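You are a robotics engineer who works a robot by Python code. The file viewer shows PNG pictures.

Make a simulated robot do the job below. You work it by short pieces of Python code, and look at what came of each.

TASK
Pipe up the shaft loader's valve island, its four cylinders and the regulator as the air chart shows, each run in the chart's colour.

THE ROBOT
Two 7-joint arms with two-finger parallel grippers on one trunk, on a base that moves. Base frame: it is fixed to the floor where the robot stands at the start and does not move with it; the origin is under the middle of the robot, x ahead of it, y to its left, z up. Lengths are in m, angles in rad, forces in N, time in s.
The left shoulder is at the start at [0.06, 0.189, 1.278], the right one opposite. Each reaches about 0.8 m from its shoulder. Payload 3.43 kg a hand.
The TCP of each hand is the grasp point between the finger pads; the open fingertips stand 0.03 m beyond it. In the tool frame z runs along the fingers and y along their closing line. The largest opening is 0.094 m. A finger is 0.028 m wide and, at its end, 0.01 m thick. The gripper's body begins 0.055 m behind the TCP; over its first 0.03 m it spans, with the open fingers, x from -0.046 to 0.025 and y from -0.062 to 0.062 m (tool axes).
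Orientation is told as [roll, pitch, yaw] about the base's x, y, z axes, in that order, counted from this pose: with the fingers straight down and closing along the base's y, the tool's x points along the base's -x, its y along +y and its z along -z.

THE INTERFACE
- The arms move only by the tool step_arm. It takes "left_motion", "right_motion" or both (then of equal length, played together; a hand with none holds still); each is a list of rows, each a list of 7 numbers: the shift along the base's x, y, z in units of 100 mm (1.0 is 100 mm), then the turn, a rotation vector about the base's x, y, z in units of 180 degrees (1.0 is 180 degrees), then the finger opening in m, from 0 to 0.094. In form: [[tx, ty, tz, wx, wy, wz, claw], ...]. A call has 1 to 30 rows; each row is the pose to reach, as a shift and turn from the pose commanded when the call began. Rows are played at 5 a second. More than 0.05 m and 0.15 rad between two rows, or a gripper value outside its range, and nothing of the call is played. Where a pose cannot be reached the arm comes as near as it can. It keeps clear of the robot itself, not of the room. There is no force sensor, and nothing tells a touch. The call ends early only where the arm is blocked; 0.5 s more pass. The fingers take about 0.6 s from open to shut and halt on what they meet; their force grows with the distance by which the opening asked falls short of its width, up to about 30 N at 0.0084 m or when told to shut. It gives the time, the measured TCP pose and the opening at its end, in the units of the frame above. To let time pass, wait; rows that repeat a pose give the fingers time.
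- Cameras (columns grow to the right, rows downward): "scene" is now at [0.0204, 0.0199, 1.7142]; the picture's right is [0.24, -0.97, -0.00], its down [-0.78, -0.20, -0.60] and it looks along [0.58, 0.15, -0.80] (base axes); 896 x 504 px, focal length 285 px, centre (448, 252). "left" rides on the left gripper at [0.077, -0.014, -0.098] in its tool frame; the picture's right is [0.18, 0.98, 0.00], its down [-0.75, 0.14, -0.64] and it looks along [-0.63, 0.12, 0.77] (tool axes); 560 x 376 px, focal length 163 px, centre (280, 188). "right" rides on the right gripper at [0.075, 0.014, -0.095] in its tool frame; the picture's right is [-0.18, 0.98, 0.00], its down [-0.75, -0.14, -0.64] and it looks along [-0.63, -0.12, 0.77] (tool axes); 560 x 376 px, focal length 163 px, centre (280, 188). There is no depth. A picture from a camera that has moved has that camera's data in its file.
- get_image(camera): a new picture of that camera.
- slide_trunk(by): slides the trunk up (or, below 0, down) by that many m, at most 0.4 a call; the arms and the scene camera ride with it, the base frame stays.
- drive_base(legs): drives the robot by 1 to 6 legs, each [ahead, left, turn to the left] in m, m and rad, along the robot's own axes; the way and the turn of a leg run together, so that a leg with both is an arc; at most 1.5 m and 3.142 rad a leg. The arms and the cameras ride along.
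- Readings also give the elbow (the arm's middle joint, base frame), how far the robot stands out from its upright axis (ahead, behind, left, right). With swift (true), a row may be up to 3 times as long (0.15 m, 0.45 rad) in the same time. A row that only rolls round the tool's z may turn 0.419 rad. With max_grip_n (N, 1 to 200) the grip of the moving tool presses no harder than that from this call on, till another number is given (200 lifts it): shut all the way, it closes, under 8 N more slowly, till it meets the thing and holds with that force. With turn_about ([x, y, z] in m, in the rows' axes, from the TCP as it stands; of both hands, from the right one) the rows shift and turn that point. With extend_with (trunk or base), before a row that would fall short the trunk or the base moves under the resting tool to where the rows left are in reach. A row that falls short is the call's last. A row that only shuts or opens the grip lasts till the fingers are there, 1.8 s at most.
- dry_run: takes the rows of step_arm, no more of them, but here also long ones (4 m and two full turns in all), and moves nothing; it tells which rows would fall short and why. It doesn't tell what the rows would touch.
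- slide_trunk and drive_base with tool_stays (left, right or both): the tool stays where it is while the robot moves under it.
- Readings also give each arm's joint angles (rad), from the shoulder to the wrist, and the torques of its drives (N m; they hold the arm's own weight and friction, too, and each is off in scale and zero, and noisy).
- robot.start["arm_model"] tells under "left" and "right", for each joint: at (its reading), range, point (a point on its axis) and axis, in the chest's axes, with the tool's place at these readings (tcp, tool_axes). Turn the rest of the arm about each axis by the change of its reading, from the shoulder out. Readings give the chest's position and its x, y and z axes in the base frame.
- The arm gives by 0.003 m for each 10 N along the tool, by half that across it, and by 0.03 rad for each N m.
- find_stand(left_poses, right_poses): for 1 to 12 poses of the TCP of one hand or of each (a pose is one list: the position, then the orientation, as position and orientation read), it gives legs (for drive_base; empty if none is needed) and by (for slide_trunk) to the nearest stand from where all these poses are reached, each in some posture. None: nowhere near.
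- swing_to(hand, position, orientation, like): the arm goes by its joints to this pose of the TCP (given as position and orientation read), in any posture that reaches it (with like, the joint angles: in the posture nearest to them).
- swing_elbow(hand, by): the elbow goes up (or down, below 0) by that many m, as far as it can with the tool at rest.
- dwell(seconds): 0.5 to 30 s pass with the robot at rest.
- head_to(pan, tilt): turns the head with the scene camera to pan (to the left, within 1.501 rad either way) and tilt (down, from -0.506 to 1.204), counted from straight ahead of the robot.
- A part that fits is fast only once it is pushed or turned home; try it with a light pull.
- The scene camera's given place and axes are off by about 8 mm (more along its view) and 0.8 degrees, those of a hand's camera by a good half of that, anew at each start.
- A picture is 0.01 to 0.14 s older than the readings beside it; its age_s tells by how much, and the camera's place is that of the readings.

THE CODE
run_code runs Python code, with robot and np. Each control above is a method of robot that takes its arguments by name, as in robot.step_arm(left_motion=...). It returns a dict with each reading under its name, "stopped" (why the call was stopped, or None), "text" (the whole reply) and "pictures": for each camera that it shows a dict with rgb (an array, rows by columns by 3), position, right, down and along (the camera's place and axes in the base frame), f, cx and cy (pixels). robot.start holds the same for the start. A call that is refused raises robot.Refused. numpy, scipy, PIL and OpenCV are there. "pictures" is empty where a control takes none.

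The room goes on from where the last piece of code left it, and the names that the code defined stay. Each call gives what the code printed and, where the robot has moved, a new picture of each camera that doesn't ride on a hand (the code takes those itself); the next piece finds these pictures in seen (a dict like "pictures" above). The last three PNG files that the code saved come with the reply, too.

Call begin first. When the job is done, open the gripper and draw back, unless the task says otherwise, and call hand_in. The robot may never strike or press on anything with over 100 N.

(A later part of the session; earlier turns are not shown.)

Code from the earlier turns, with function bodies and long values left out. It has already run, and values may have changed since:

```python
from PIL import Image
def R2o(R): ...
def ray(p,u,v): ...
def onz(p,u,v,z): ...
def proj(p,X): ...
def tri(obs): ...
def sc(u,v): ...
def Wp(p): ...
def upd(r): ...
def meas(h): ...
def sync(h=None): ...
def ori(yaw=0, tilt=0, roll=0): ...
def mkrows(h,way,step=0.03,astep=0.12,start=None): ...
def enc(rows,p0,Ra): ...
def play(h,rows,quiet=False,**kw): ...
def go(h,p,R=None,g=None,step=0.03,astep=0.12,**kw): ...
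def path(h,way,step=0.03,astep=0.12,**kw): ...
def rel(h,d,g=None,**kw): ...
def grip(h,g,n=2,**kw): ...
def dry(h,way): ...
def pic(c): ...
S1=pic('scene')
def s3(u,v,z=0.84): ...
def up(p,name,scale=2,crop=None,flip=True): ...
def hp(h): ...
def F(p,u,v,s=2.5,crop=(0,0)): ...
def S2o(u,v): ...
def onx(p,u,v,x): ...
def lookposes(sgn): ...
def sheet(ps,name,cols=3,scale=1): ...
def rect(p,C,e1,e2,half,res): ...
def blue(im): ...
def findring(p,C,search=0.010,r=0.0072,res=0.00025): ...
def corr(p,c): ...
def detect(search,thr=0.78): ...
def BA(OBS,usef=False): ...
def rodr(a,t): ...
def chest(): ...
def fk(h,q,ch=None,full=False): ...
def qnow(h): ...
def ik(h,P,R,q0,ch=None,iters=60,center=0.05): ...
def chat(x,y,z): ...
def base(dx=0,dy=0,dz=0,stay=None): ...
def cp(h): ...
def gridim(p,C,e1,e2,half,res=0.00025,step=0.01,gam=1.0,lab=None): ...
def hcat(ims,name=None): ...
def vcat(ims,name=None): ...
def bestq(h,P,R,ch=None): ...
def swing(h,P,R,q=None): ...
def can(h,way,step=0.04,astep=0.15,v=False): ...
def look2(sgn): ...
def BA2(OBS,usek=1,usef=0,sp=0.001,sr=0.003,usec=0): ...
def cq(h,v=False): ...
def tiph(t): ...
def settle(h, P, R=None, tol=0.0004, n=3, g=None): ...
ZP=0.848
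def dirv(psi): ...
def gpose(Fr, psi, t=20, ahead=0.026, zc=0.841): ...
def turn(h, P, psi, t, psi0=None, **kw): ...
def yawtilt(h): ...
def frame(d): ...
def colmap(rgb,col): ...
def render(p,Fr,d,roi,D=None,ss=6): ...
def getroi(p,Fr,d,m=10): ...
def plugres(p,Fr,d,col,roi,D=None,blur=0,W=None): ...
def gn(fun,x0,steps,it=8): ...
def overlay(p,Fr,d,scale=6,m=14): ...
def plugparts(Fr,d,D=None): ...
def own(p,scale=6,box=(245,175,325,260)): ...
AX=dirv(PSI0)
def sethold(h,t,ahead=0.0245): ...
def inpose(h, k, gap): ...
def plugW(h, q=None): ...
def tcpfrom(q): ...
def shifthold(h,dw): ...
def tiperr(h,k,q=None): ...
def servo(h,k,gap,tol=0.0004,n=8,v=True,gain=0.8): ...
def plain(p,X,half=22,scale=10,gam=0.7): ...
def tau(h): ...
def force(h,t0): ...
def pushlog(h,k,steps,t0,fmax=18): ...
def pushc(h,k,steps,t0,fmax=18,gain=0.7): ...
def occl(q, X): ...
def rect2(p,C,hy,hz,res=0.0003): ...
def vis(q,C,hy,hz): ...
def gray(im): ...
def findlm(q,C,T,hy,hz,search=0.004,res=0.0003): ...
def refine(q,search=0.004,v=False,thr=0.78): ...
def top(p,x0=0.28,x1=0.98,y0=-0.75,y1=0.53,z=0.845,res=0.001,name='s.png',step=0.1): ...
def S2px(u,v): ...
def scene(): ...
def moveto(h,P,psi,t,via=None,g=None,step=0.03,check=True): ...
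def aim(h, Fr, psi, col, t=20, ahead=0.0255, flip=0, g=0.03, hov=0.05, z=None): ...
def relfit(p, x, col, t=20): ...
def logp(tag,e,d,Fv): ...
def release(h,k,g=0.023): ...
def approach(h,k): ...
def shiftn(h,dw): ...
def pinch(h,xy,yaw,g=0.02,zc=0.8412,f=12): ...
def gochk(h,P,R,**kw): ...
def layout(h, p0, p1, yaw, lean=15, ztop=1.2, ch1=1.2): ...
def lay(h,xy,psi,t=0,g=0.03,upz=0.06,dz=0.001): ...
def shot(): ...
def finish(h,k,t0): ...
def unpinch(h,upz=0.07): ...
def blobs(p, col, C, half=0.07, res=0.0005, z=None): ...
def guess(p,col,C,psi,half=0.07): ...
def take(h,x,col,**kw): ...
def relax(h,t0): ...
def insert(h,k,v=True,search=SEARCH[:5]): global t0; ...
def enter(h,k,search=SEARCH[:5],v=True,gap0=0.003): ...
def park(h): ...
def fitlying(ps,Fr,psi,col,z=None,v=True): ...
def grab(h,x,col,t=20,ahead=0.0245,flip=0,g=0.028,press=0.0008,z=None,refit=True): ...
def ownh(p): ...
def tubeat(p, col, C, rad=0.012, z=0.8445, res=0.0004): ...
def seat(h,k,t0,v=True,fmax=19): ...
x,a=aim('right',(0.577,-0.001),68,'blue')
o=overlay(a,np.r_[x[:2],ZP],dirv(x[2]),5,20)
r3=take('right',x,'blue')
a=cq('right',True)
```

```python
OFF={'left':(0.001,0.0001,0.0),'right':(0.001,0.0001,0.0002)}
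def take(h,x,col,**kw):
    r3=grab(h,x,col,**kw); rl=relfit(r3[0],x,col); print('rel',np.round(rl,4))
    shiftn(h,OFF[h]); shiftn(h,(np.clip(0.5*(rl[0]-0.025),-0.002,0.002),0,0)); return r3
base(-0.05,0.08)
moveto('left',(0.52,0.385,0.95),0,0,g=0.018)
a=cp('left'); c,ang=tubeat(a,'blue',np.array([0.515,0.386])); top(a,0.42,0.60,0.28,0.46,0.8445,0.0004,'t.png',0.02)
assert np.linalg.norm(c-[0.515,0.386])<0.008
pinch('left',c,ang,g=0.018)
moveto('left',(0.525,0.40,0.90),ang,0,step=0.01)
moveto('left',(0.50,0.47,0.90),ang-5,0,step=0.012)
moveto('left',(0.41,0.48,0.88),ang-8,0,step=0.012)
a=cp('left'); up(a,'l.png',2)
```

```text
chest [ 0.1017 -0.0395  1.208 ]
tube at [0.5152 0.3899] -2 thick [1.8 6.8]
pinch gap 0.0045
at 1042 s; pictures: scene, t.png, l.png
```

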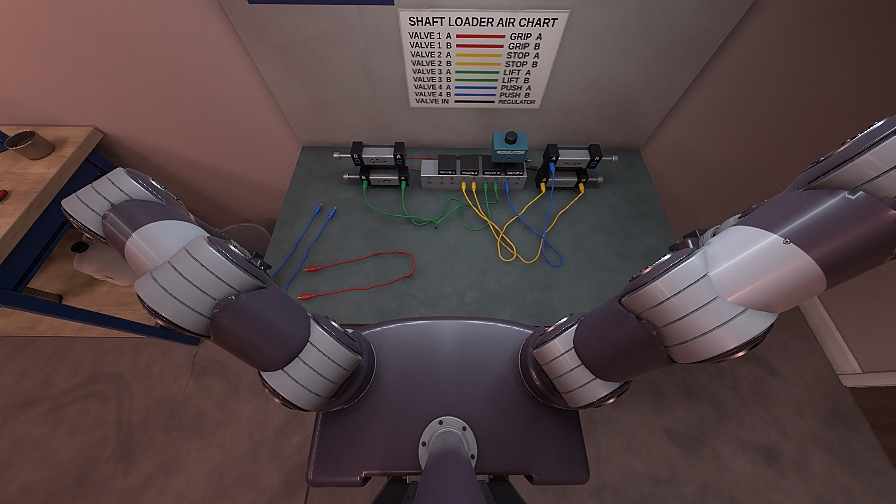

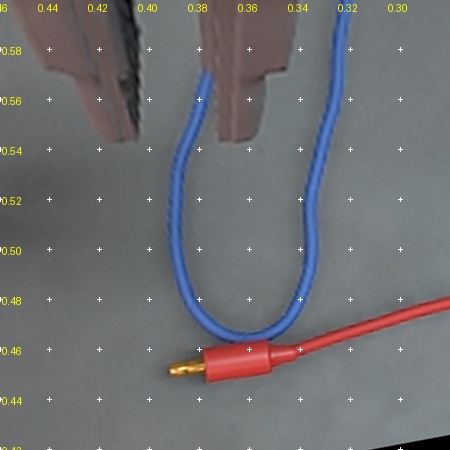

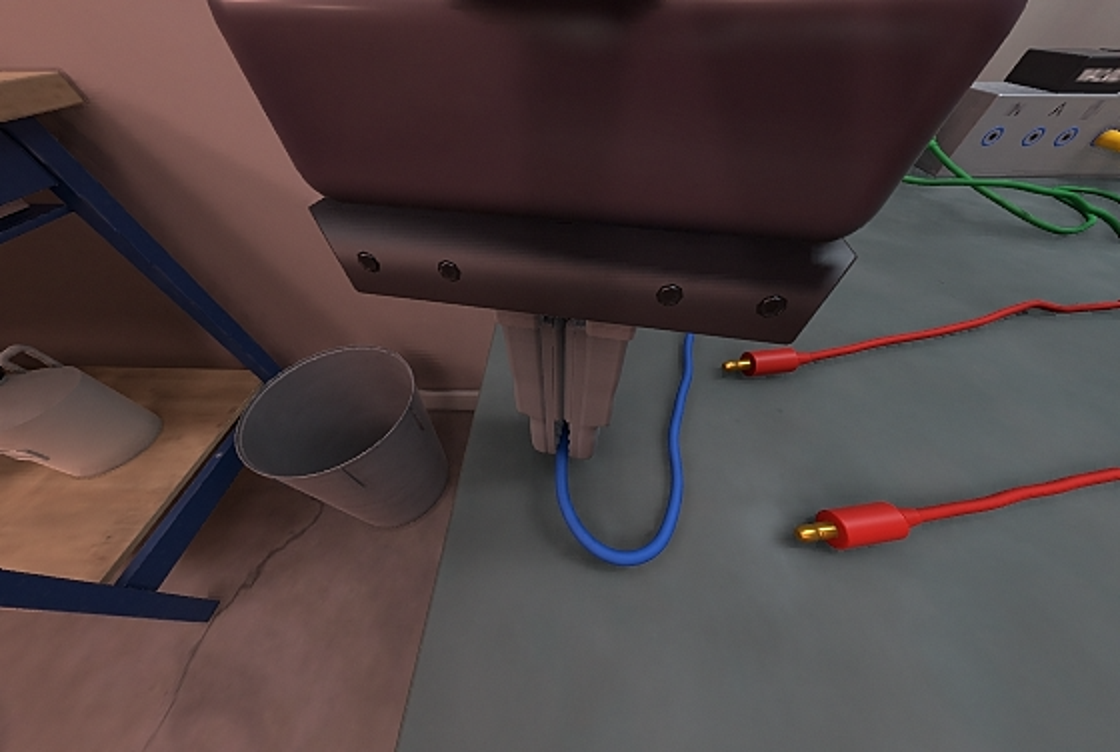

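```python
unpinch('left')
moveto('left',(0.45,0.36,0.96),100,10,g=0.028)
x,a=aim('left',(0.453,0.378),100,'red'); o=overlay(a,np.r_[x[:2],ZP],dirv(x[2]),5,20); print(qnow('left'))
r3=take('left',x,'red')
moveto('left',(0.56,0.30,0.96),65,12,step=0.015)
moveto('left',(0.63,0.14,0.97),25,12,step=0.015)
moveto('left',(0.64,0.0,0.96),0,15,step=0.015)
base(0.05,-0.05)
approach('left','1B'); a=cq('left',True)
hcat([o,ownh(r3[2]),ownh(a)],'t.png')
```

```text
fit [ 0.4554  0.3823 99.2713] rms 0.08
[ 0.4    0.29   1.089  1.4   -0.908  0.44   2.178]
fit [ 0.4562  0.3782 99.4355] rms 0.057
grab dz 1.0 Fz -1.9 gap 0.0125
rel [ 0.025  -0.0003 -0.0167]
chest [ 0.1536 -0.091   1.2076]
q [-0.347  0.881  0.492  1.203 -0.447  0.258  0.742] tip [-10.3  -0.8  -2.5]
marks ['IN', 'GB', 't4A', 't4B', 'LIFT'] dpos mm [ 0.1 -0.1 -0.8] drot [ 0.4 -0.3 -0.9] res 0.8
at 1068 s; pictures: scene, t.png
```

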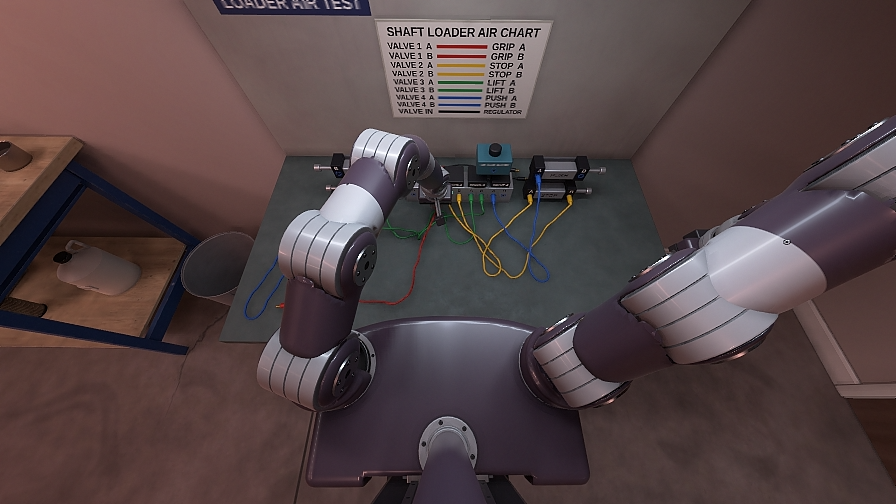

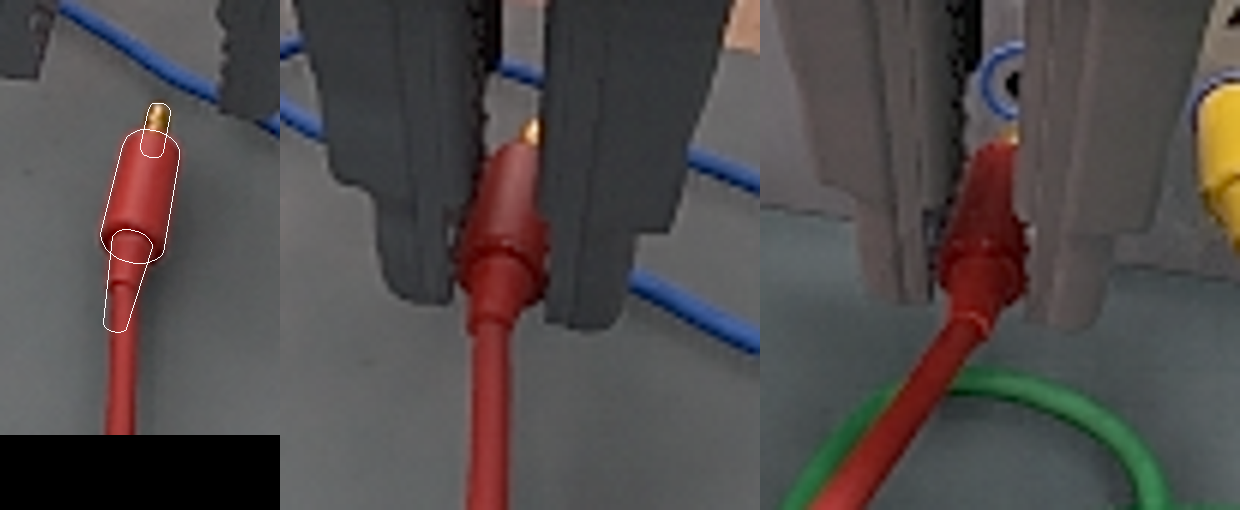

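```python
if insert('left','1B'):
    moveto('left',(0.62,-0.03,1.0),0,12); base(-0.05); park('left'); top(scene())
```

```text
enter (-2.1 0.0 -0.7|0) (-0.5 1.3 1.0|-1) (0.5 -0.0 -0.7|0) (1.3 0.1 0.4|0) (2.3 -0.6 0.4|0) (3.1 0.2 0.2|1) (3.5 0.2 0.2|1)
  push 3.9/2 5.1/3 8.1/3 8.7/5 9.5/8 10.2/9 13.8/8 15.0/11 15.0/12 15.0/17 side [ 0.6 -0.3]
  pull 15.0/7 15.0/-2 15.0/-4 hole at [0.13 0.07] home True
chest [ 0.1025 -0.0933  1.2082]
at 1092 s; pictures: scene, t.png, s.png
```

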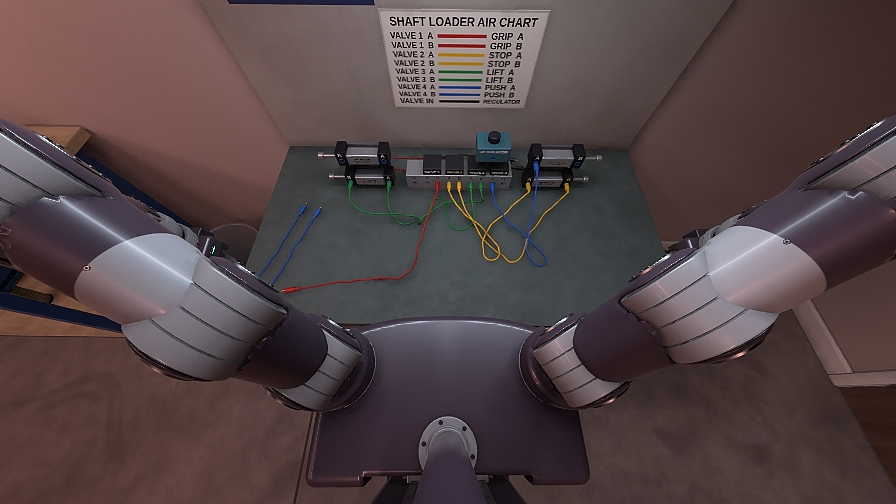

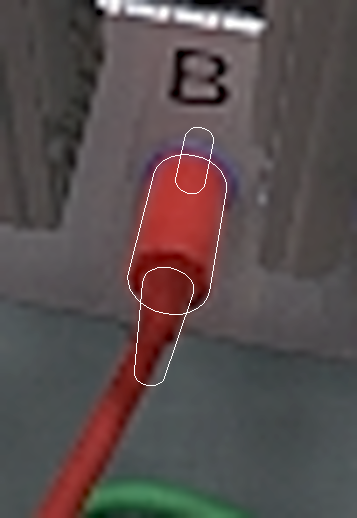

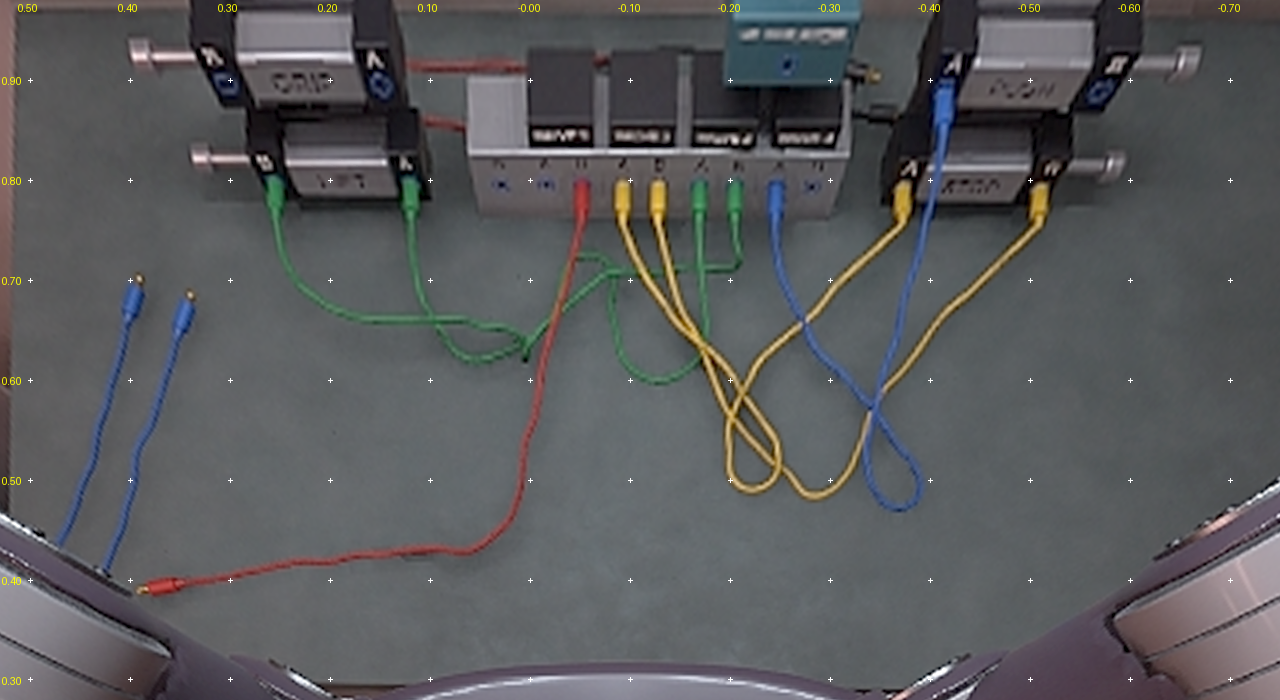

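```python
moveto('left',(0.40,0.36,0.97),100,10,g=0.028)
x,a=aim('left',(0.392,0.381),101,'red'); o=overlay(a,np.r_[x[:2],ZP],dirv(x[2]),5,20); print(qnow('left'))
r3=take('left',x,'red')
moveto('left',(0.48,0.33,0.98),65,12,step=0.015)
moveto('left',(0.60,0.26,1.02),10,15,step=0.015)
base(0.05)
approach('left','GB'); a=cq('left',True)
hcat([o,ownh(r3[2]),ownh(a)],'t.png')
```

```text
fit [  0.3888   0.3796 100.3536] rms 0.074
[ 0.632  0.143  1.269  1.37  -1.016  0.368  2.077]
fit [  0.3885   0.3794 100.6063] rms 0.068
grab dz 0.1 Fz -3.1 gap 0.0123
rel [0.0265 0.     0.1846]
chest [ 0.1546 -0.0916  1.2096]
q [ 0.302  0.745  0.258  1.464  0.318  0.354 -0.6  ] tip [-9.1 -1.3 -1.4]
marks ['IN', '1A', 'GA', 'tIN', 't1A', 'tLA', 'LIFT'] dpos mm [ 1.5  0.3 -0.3] drot [-0.6  1.  -1.3] res 1.0
at 1110 s; pictures: scene, t.png
```

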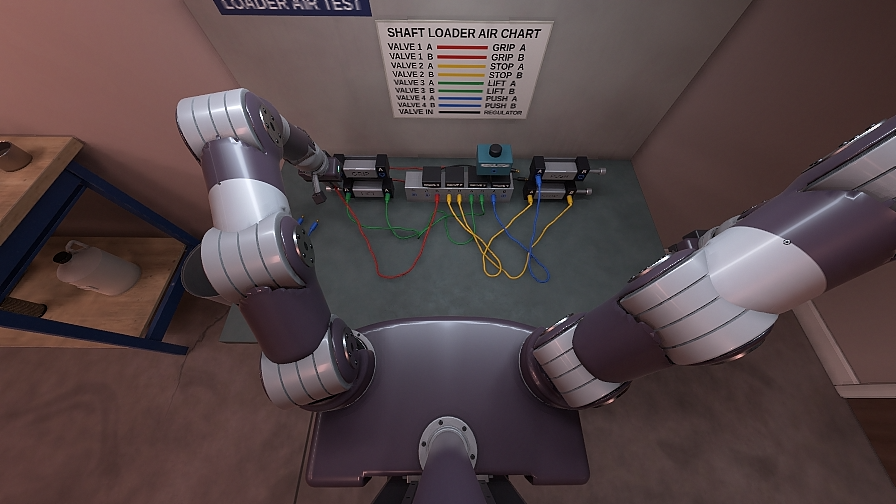

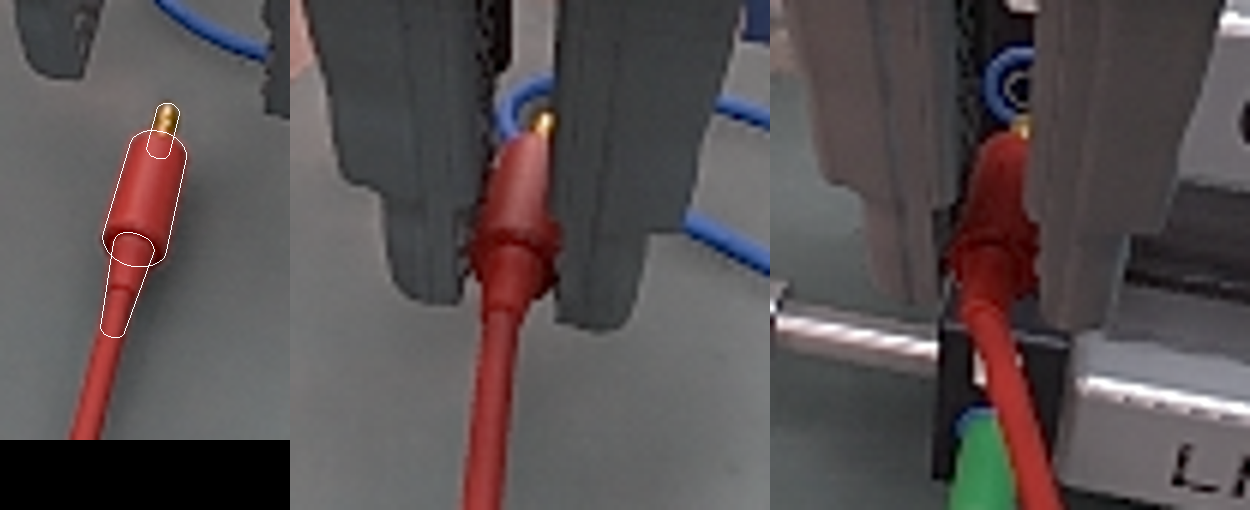

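```python
if insert('left','GB'):
    o1=Image.open('t.png').copy()
    moveto('left',(0.65,0.33,1.03),-5,12,g=0.028)
    x,a=aim('left',(0.676,0.343),-15,'blue'); o=overlay(a,np.r_[x[:2],ZP],dirv(x[2]),5,25); print(qnow('left'))
    hcat([o1,o],'t.png')
```

```text
enter (-0.8 0.1 0.8|1) (-0.9 -0.0 0.8|0) (1.0 0.7 -0.8|1) (1.4 0.3 0.4|1) (2.3 0.2 0.3|2) (2.6 0.1 0.2|2) (3.1 -0.0 -0.1|2) (4.2 -0.0 0.0|3)
  push 4.4/2 6.9/3 7.4/4 8.0/6 8.4/8 9.1/10 13.6/9 13.8/11 14.0/14 13.9/17 side [-1.1  0.8]
  pull 14.0/10 13.9/2 14.0/-4 hole at [0.07 0.03] home True
fit [  0.6708   0.3414 -20.1337] rms 0.077
[ 0.607  0.86   0.405  1.311  0.688  0.431 -1.492]
at 1128 s; pictures: scene, t.png
```

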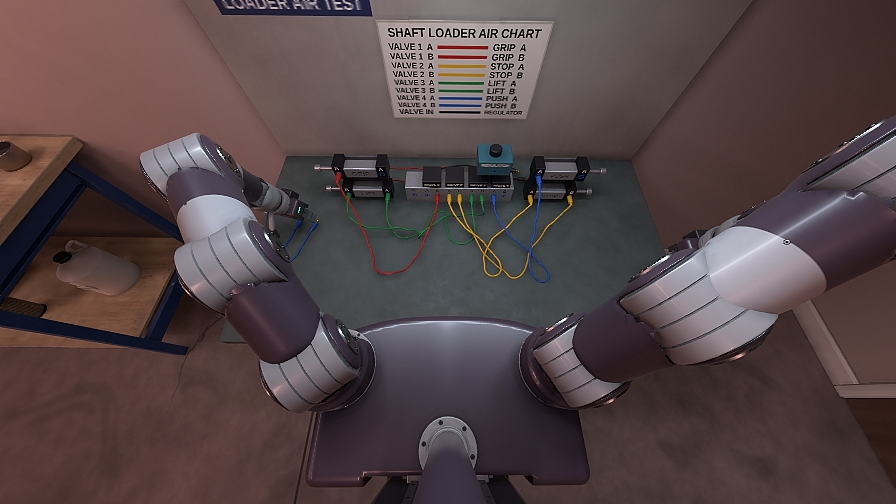

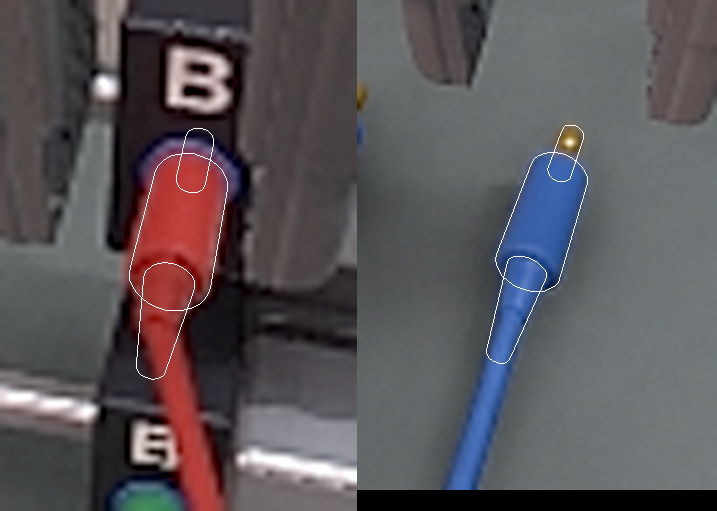

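```python
print('right wall',onz(S1,765,306,0),onz(S1,850,418,0))
r3=take('left',x,'blue')
moveto('left',(0.58,0.33,1.02),-20,12,step=0.015)
moveto('left',(0.47,0.24,1.08),-20,10,step=0.015)
moveto('left',(0.42,0.10,1.08),-20,8,step=0.015)
moveto('left',(0.41,-0.08,1.08),-20,8,step=0.015)
up(cp('left'),'l.png',2)
```

```text
right wall [ 0.9337 -2.2252  0.    ] [ 0.2807 -2.2242  0.    ]
fit [  0.6717   0.3419 -19.7598] rms 0.076
grab dz 0.1 Fz -0.9 gap 0.0124
rel [0.0243 0.0004 0.1426]
at 1145 s; pictures: scene, l.png
```

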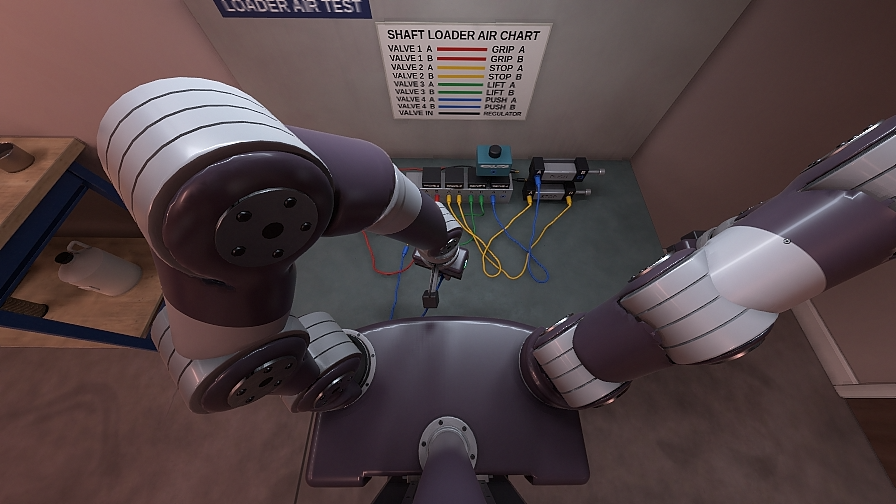

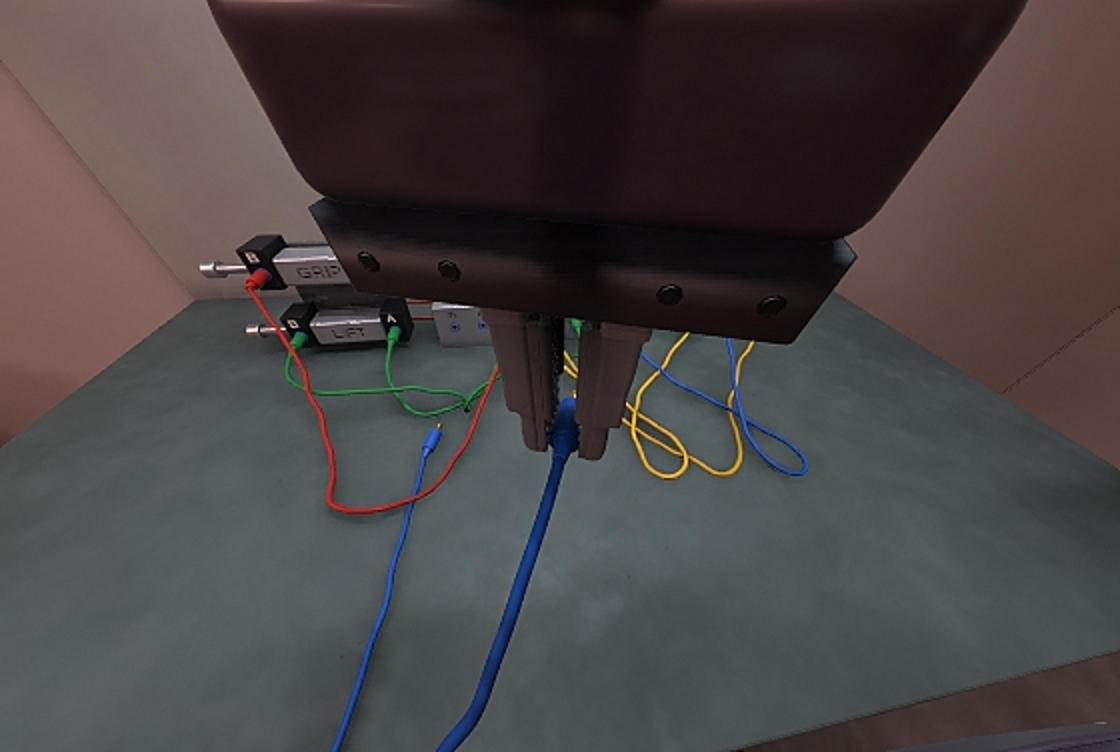

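```python
moveto('left',(0.42,-0.02,1.15),-20,10,step=0.012)
base(dz=0.2)
base(-0.06)
up(cp('left'),'l.png',2); print(meas('left')[0])
```

```text
chest [ 0.1528 -0.0922  1.4136]
chest [ 0.0914 -0.0918  1.4129]
[ 0.3572 -0.0208  1.3498]
at 1152 s; pictures: scene, l.png
```

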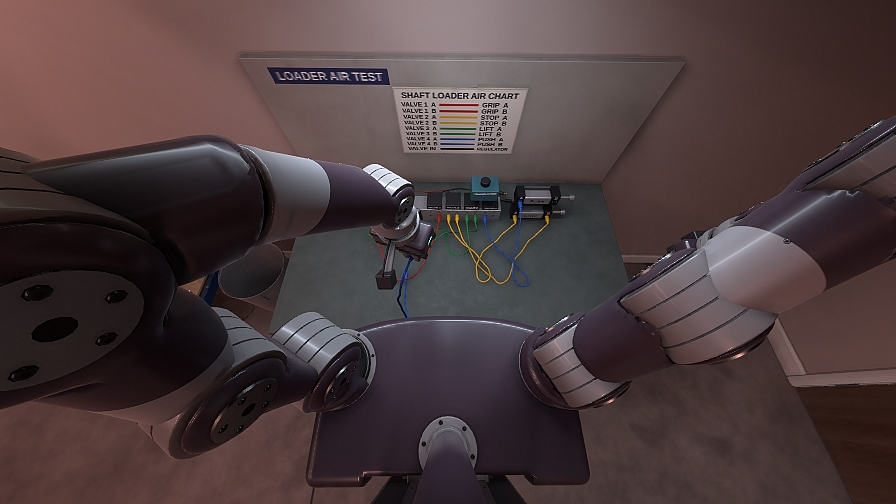

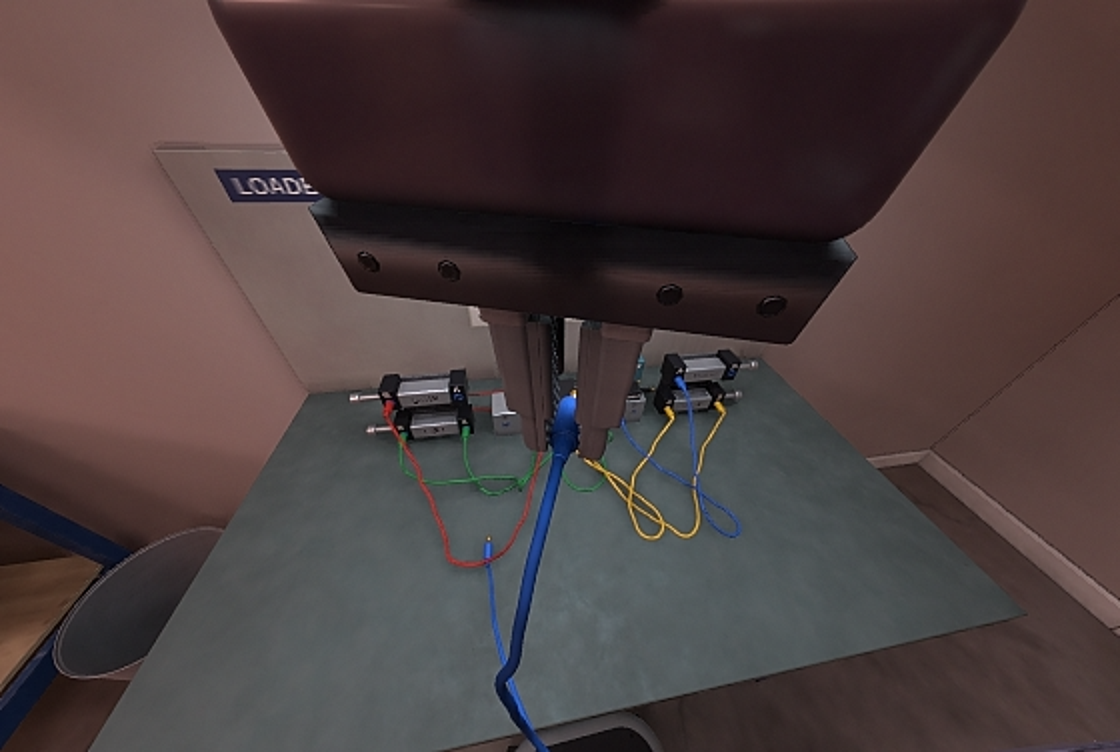

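```python
base(-0.085)
i1=up(cp('left'),'l.png',2,(140,170,480,376))
base(0,-0.13)
i2=up(cp('left'),'l.png',2,(140,170,480,376)); hcat([i1,i2],'l.png')
```

```text
chest [ 0.0071 -0.0934  1.4139]
chest [ 0.012  -0.2291  1.4126]
at 1158 s; pictures: scene, l.png
```

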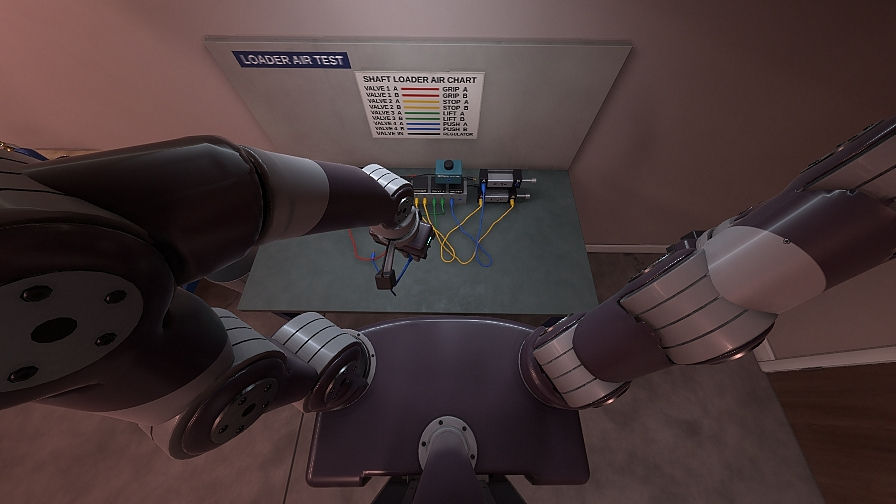

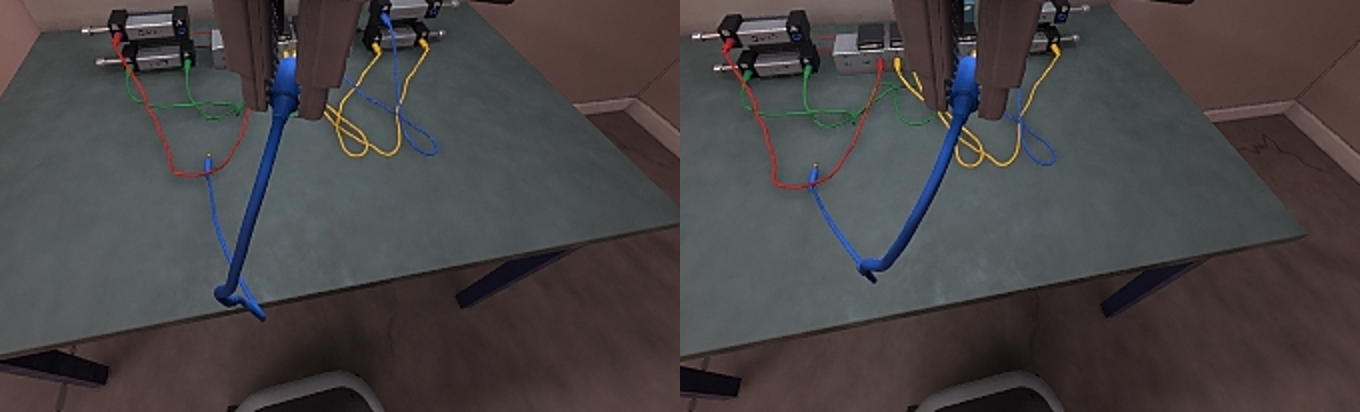

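```python
base(0,-0.13)
i1=up(cp('left'),'l.png',2,(100,170,440,376))
moveto('left',(0.30,-0.40,1.35),-15,10,step=0.01)
i2=up(cp('left'),'l.png',2,(100,170,440,376)); hcat([i1,i2],'l.png')
```

```text
chest [ 0.014  -0.3607  1.4143]
at 1163 s; pictures: scene, l.png
```

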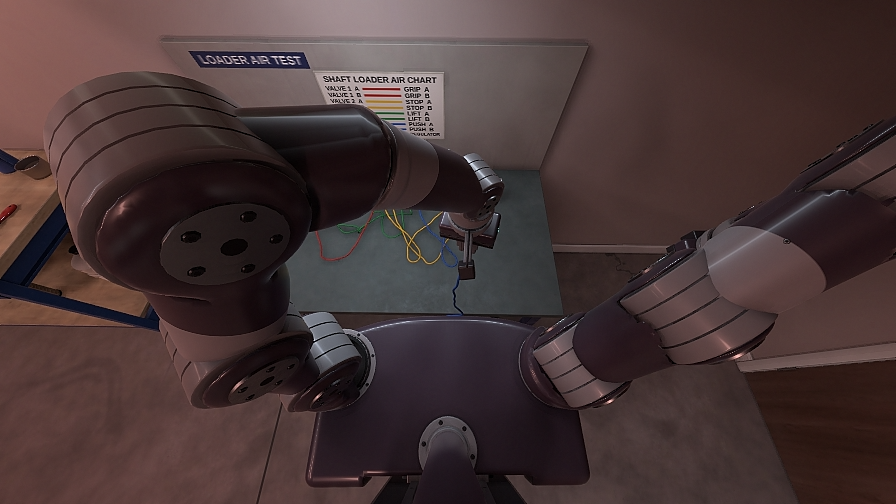

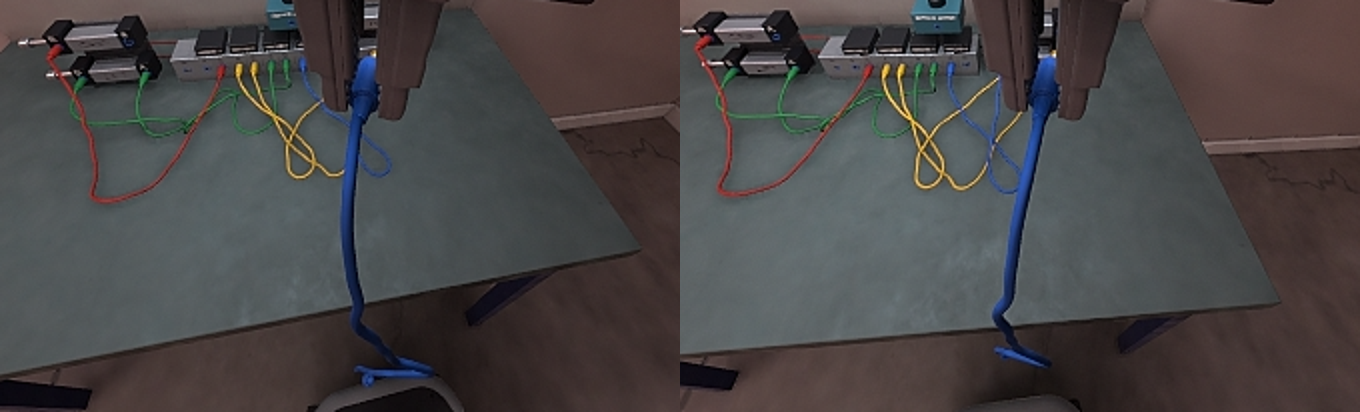

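```python
print(meas('right')[0],qnow('right'))
moveto('right',(0.27,-0.72,1.10),90,25,g=0.094)
robot.dwell(seconds=2)
b=cp('right'); a=cp('left'); up(b,'r.png',2)
for z,t in ((1.45,25),(1.5,35),(1.5,45)): print(z,t,can('left',[((0.33,-0.42,z),ori(-10,t))]))
```

```text
[ 0.2881 -0.8565  1.2605] [ 1.033  0.408  0.201  1.936  0.15   0.559 -1.154]
1.45 25 True
1.5 35 True
1.5 45 True
at 1173 s; pictures: scene, r.png
```

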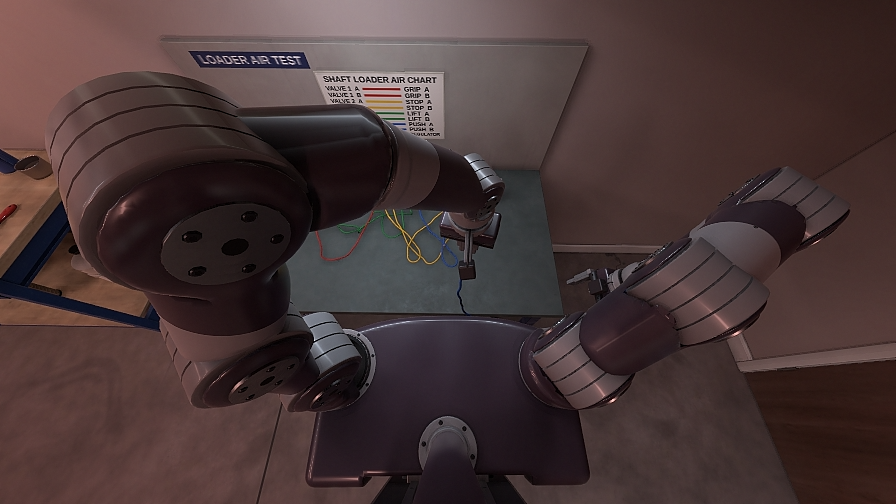

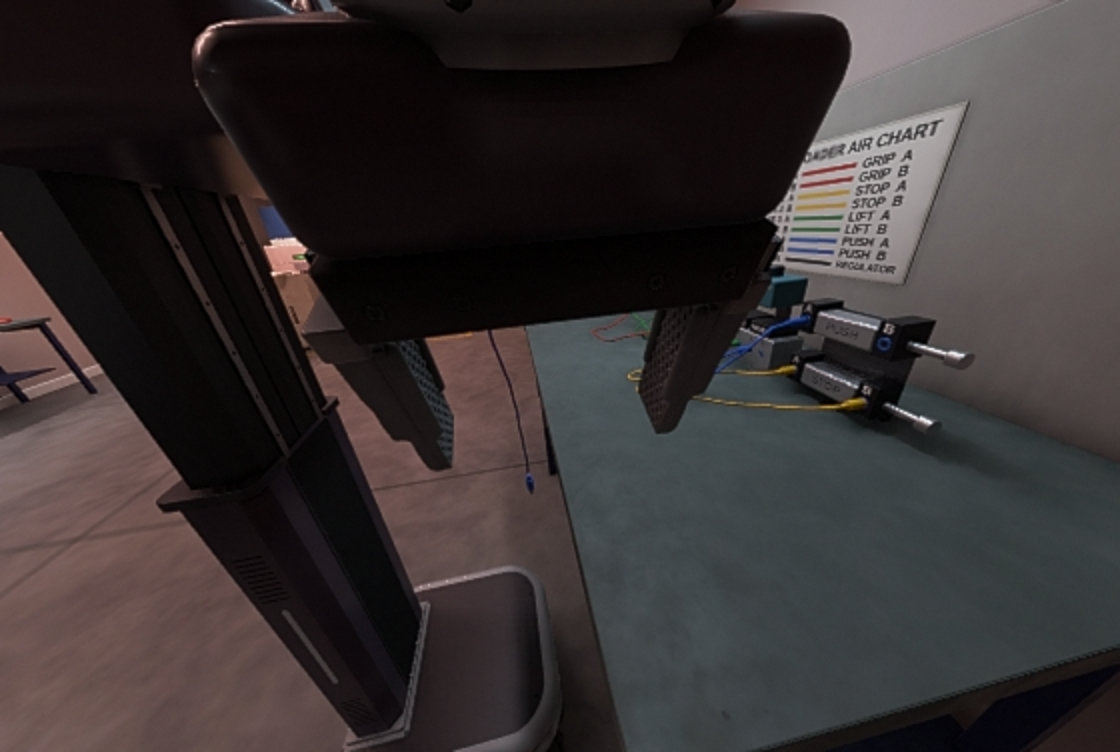

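```python
def ony(p,u,v,y):
    o,d=ray(p,u,v); return o+d*(y-o[1])/d[1]
print(ony(*F(b,532,493,2),-0.39))
moveto('left',(0.30,-0.40,1.52),-10,40,step=0.01)
robot.dwell(seconds=2)
b=cp('right'); up(b,'r.png',2); print(qnow('left'))
```

```text
[ 0.2458 -0.39    0.7266]
[-1.148 -0.279  0.098  2.08  -0.71   0.932  1.306]
at 1182 s; pictures: scene, r.png
```

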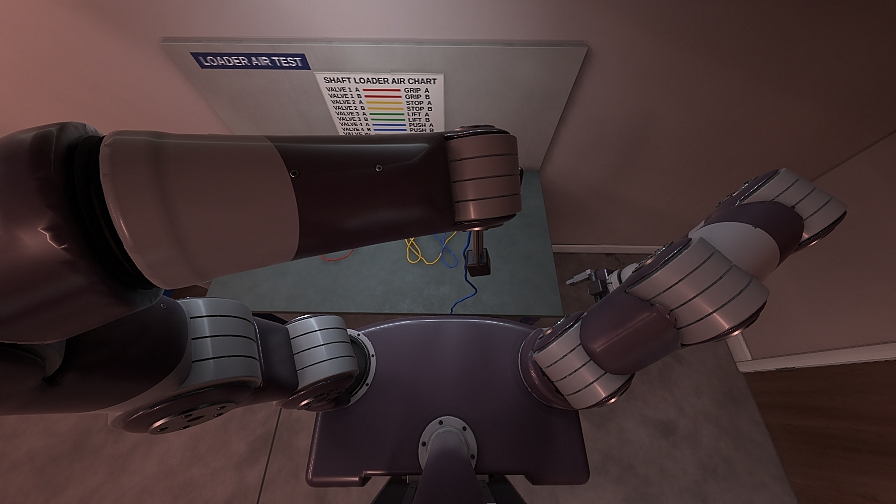

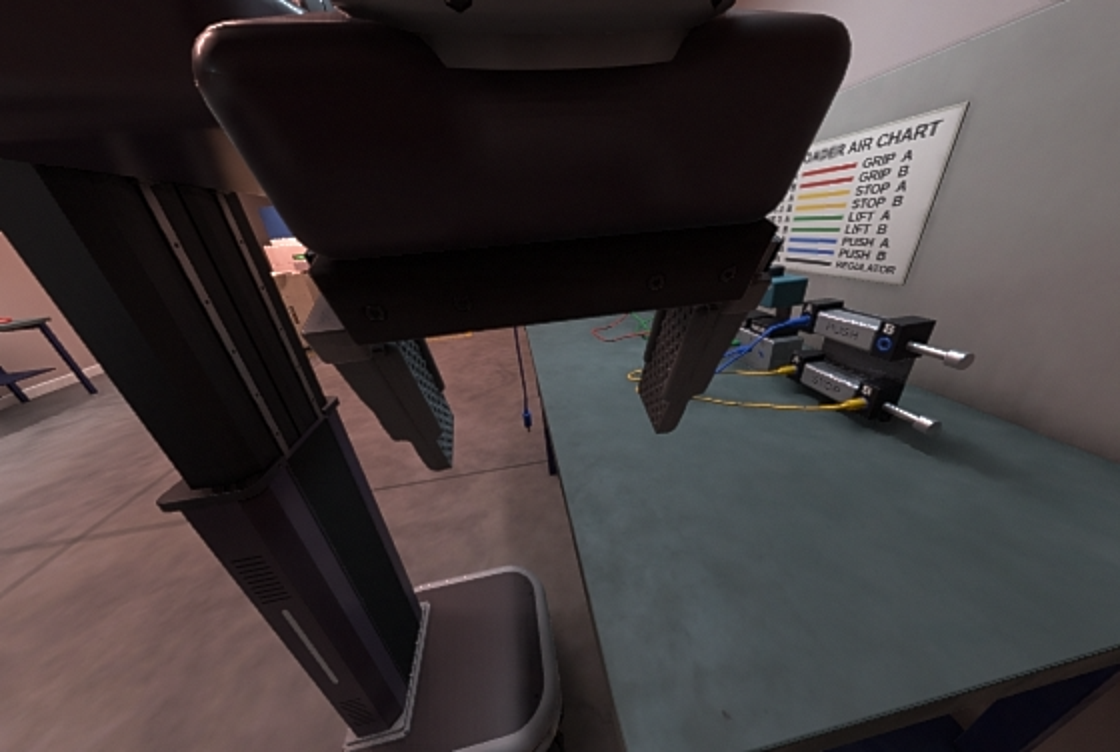

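```python
print(ony(*F(b,528,432,2),-0.39))
base(0.0,0.22); base(0.125,0)
robot.dwell(seconds=4)
b=cp('right'); i1=up(b,'r.png',2,(160,140,460,300))
base(dz=-0.05)
for i in range(3):
    base(0,-0.07); base(dz=-0.05)
b=cp('right'); i2=up(b,'r.png',2,(160,140,460,300)); hcat([i1,i2],'r.png')
print(meas('left')[0],meas('right')[0]); up(cp('left'),'l.png',2)
```

```text
[ 0.254  -0.39    0.8576]
chest [ 0.0097 -0.1402  1.4187]
chest [ 0.1367 -0.1405  1.417 ]
chest [ 0.135  -0.1409  1.3665]
chest [ 0.1371 -0.2138  1.3666]
chest [ 0.1368 -0.2102  1.3171]
chest [ 0.1371 -0.2812  1.317 ]
chest [ 0.1381 -0.2785  1.2705]
chest [ 0.1389 -0.3555  1.2695]
chest [ 0.1377 -0.3513  1.2211]
[ 0.4226 -0.3944  1.3204] [ 0.3923 -0.713   0.9   ]
at 1202 s; pictures: scene, r.png, l.png
```

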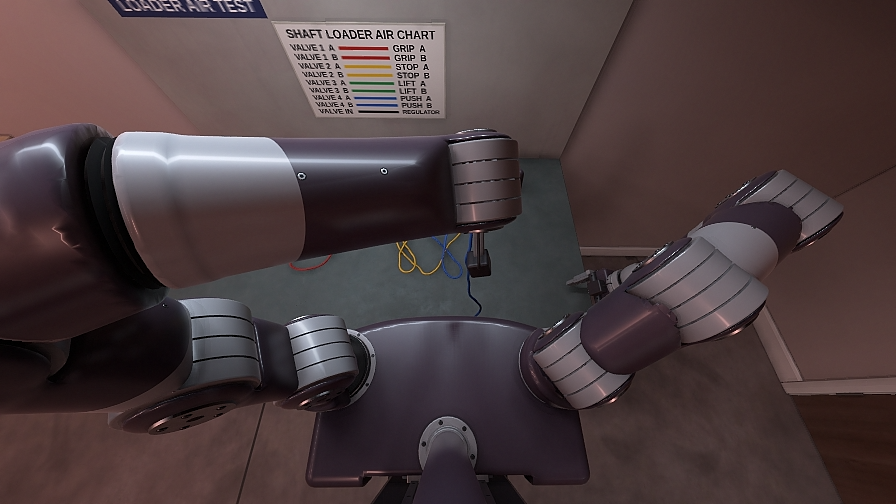

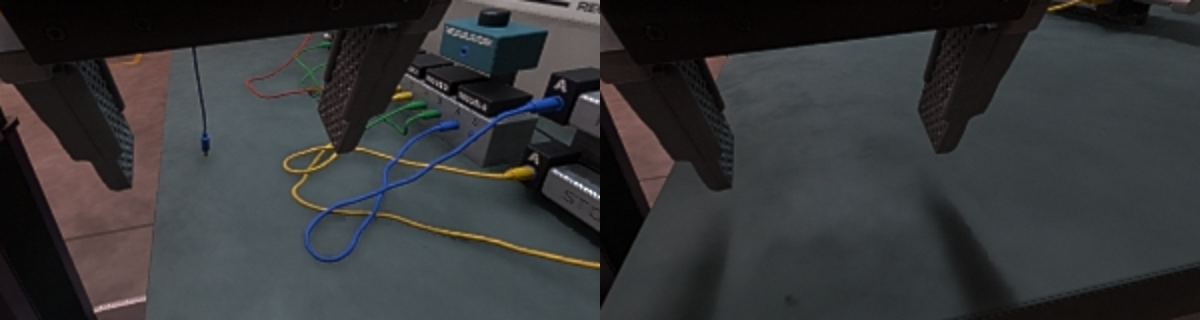

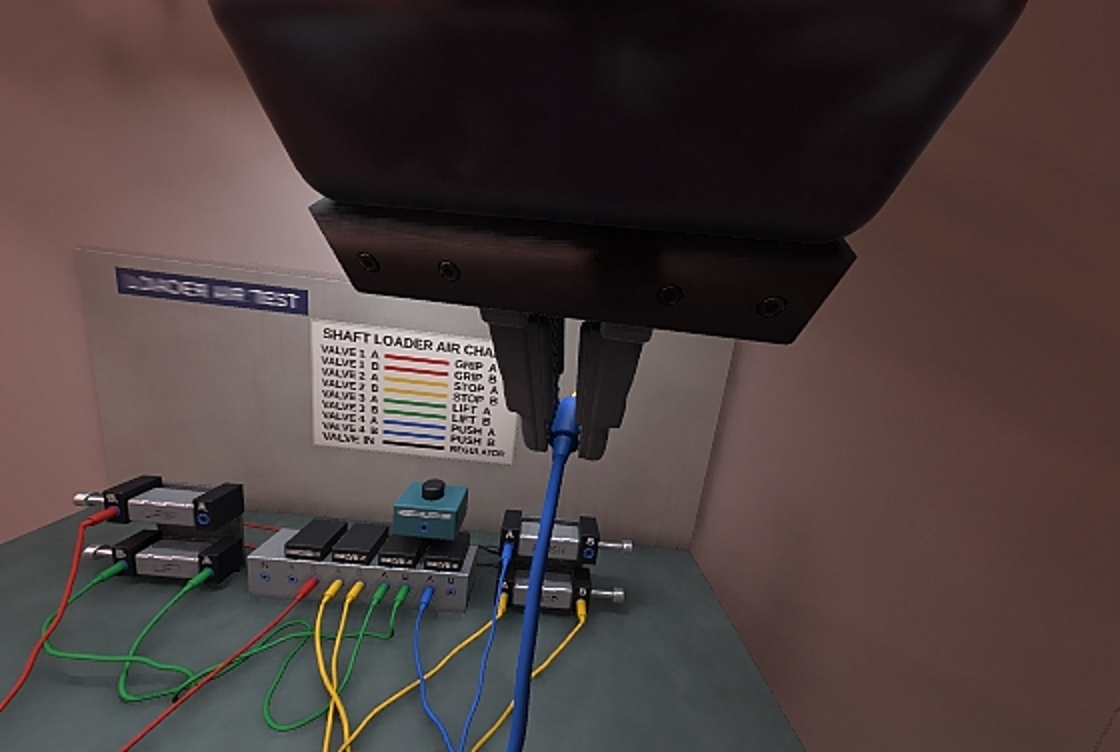

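```python
moveto('right',(0.40,-0.73,1.05),90,20)
moveto('left',(0.50,-0.47,1.18),-5,25,step=0.012)
moveto('left',(0.62,-0.49,1.05),0,20,step=0.012)
base(0.02)
b=cp('right'); up(b,'r.png',2,(100,120,500,300))
approach('left','PB'); a=cq('left',True)
hcat([ownh(r3[2]),ownh(a)],'t.png')
```

```text
chest [ 0.1598 -0.353   1.2206]
q [-0.668  1.059  0.113  1.031 -0.332  0.681  0.881] tip [-8.5 -1.6  1.1]
marks ['4B', 'REG', 'tSA', 'STOP', 'V4'] dpos mm [-1.5 -1.4  0.3] drot [ 0.4 -0.1  0.4] res 1.3
at 1216 s; pictures: scene, r.png, t.png
```

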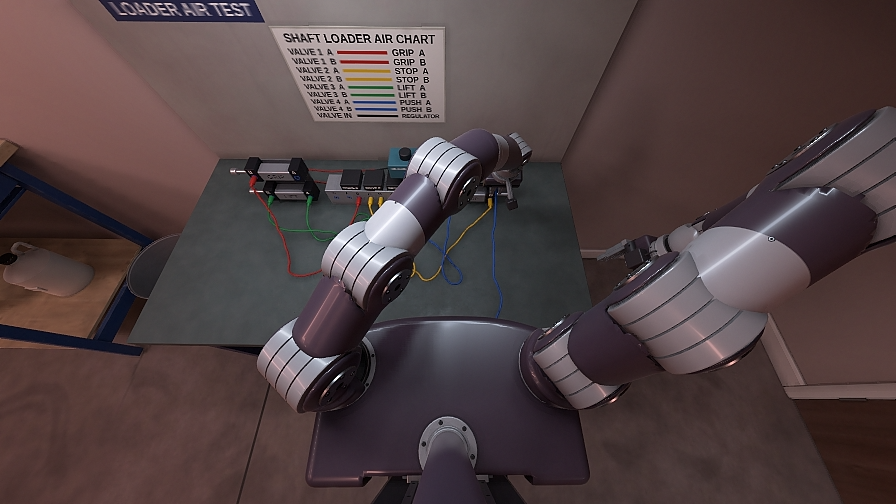

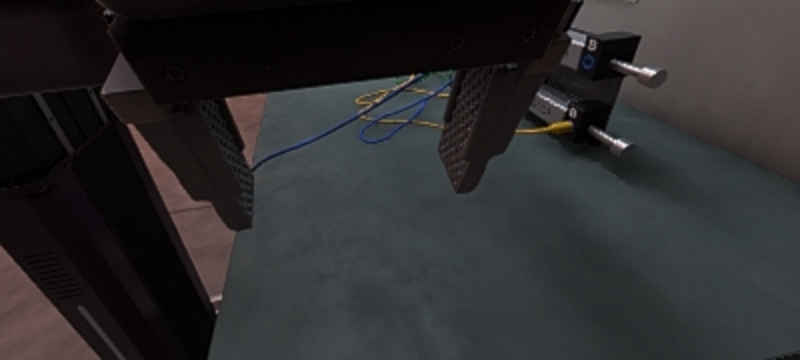

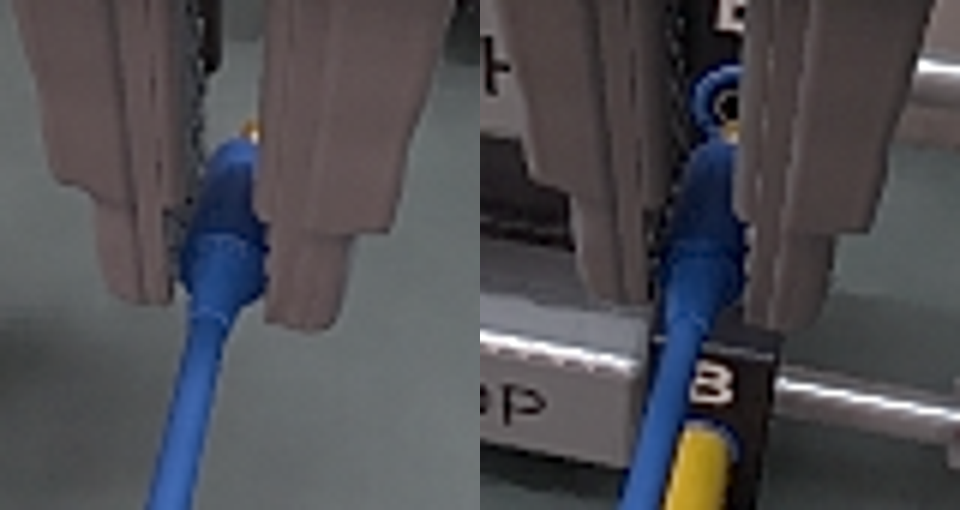

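```python
if insert('left','PB'):
    moveto('left',(0.6,-0.45,1.09),0,15); moveto('left',(0.5,-0.1,1.08),0,10); base(-0.08,0.1); park('left')
    moveto('right',(0.30,-0.62,1.03),90,15)
    b=cp('right'); up(b,'r.png',2); top(scene(),0.2)
```

```text
enter (-2.0 -0.0 -1.3|1) (-0.8 0.1 0.3|-1) (0.5 -0.1 -0.1|-0) (1.6 0.1 -0.5|0) (2.5 0.0 -0.4|0) (3.6 -0.1 -0.3|1)
  push 3.7/1 4.8/3 5.8/4 7.6/3 9.2/6 10.0/8 10.9/11 14.1/9 15.0/9 14.9/13 15.0/18 side [-0.2  0.2]
  pull 15.1/12 15.0/1 15.0/-4 hole at [-0.06 -0.32] home True
chest [ 0.0755 -0.2538  1.2205]
at 1248 s; pictures: scene, t.png, r.png, s.png
```

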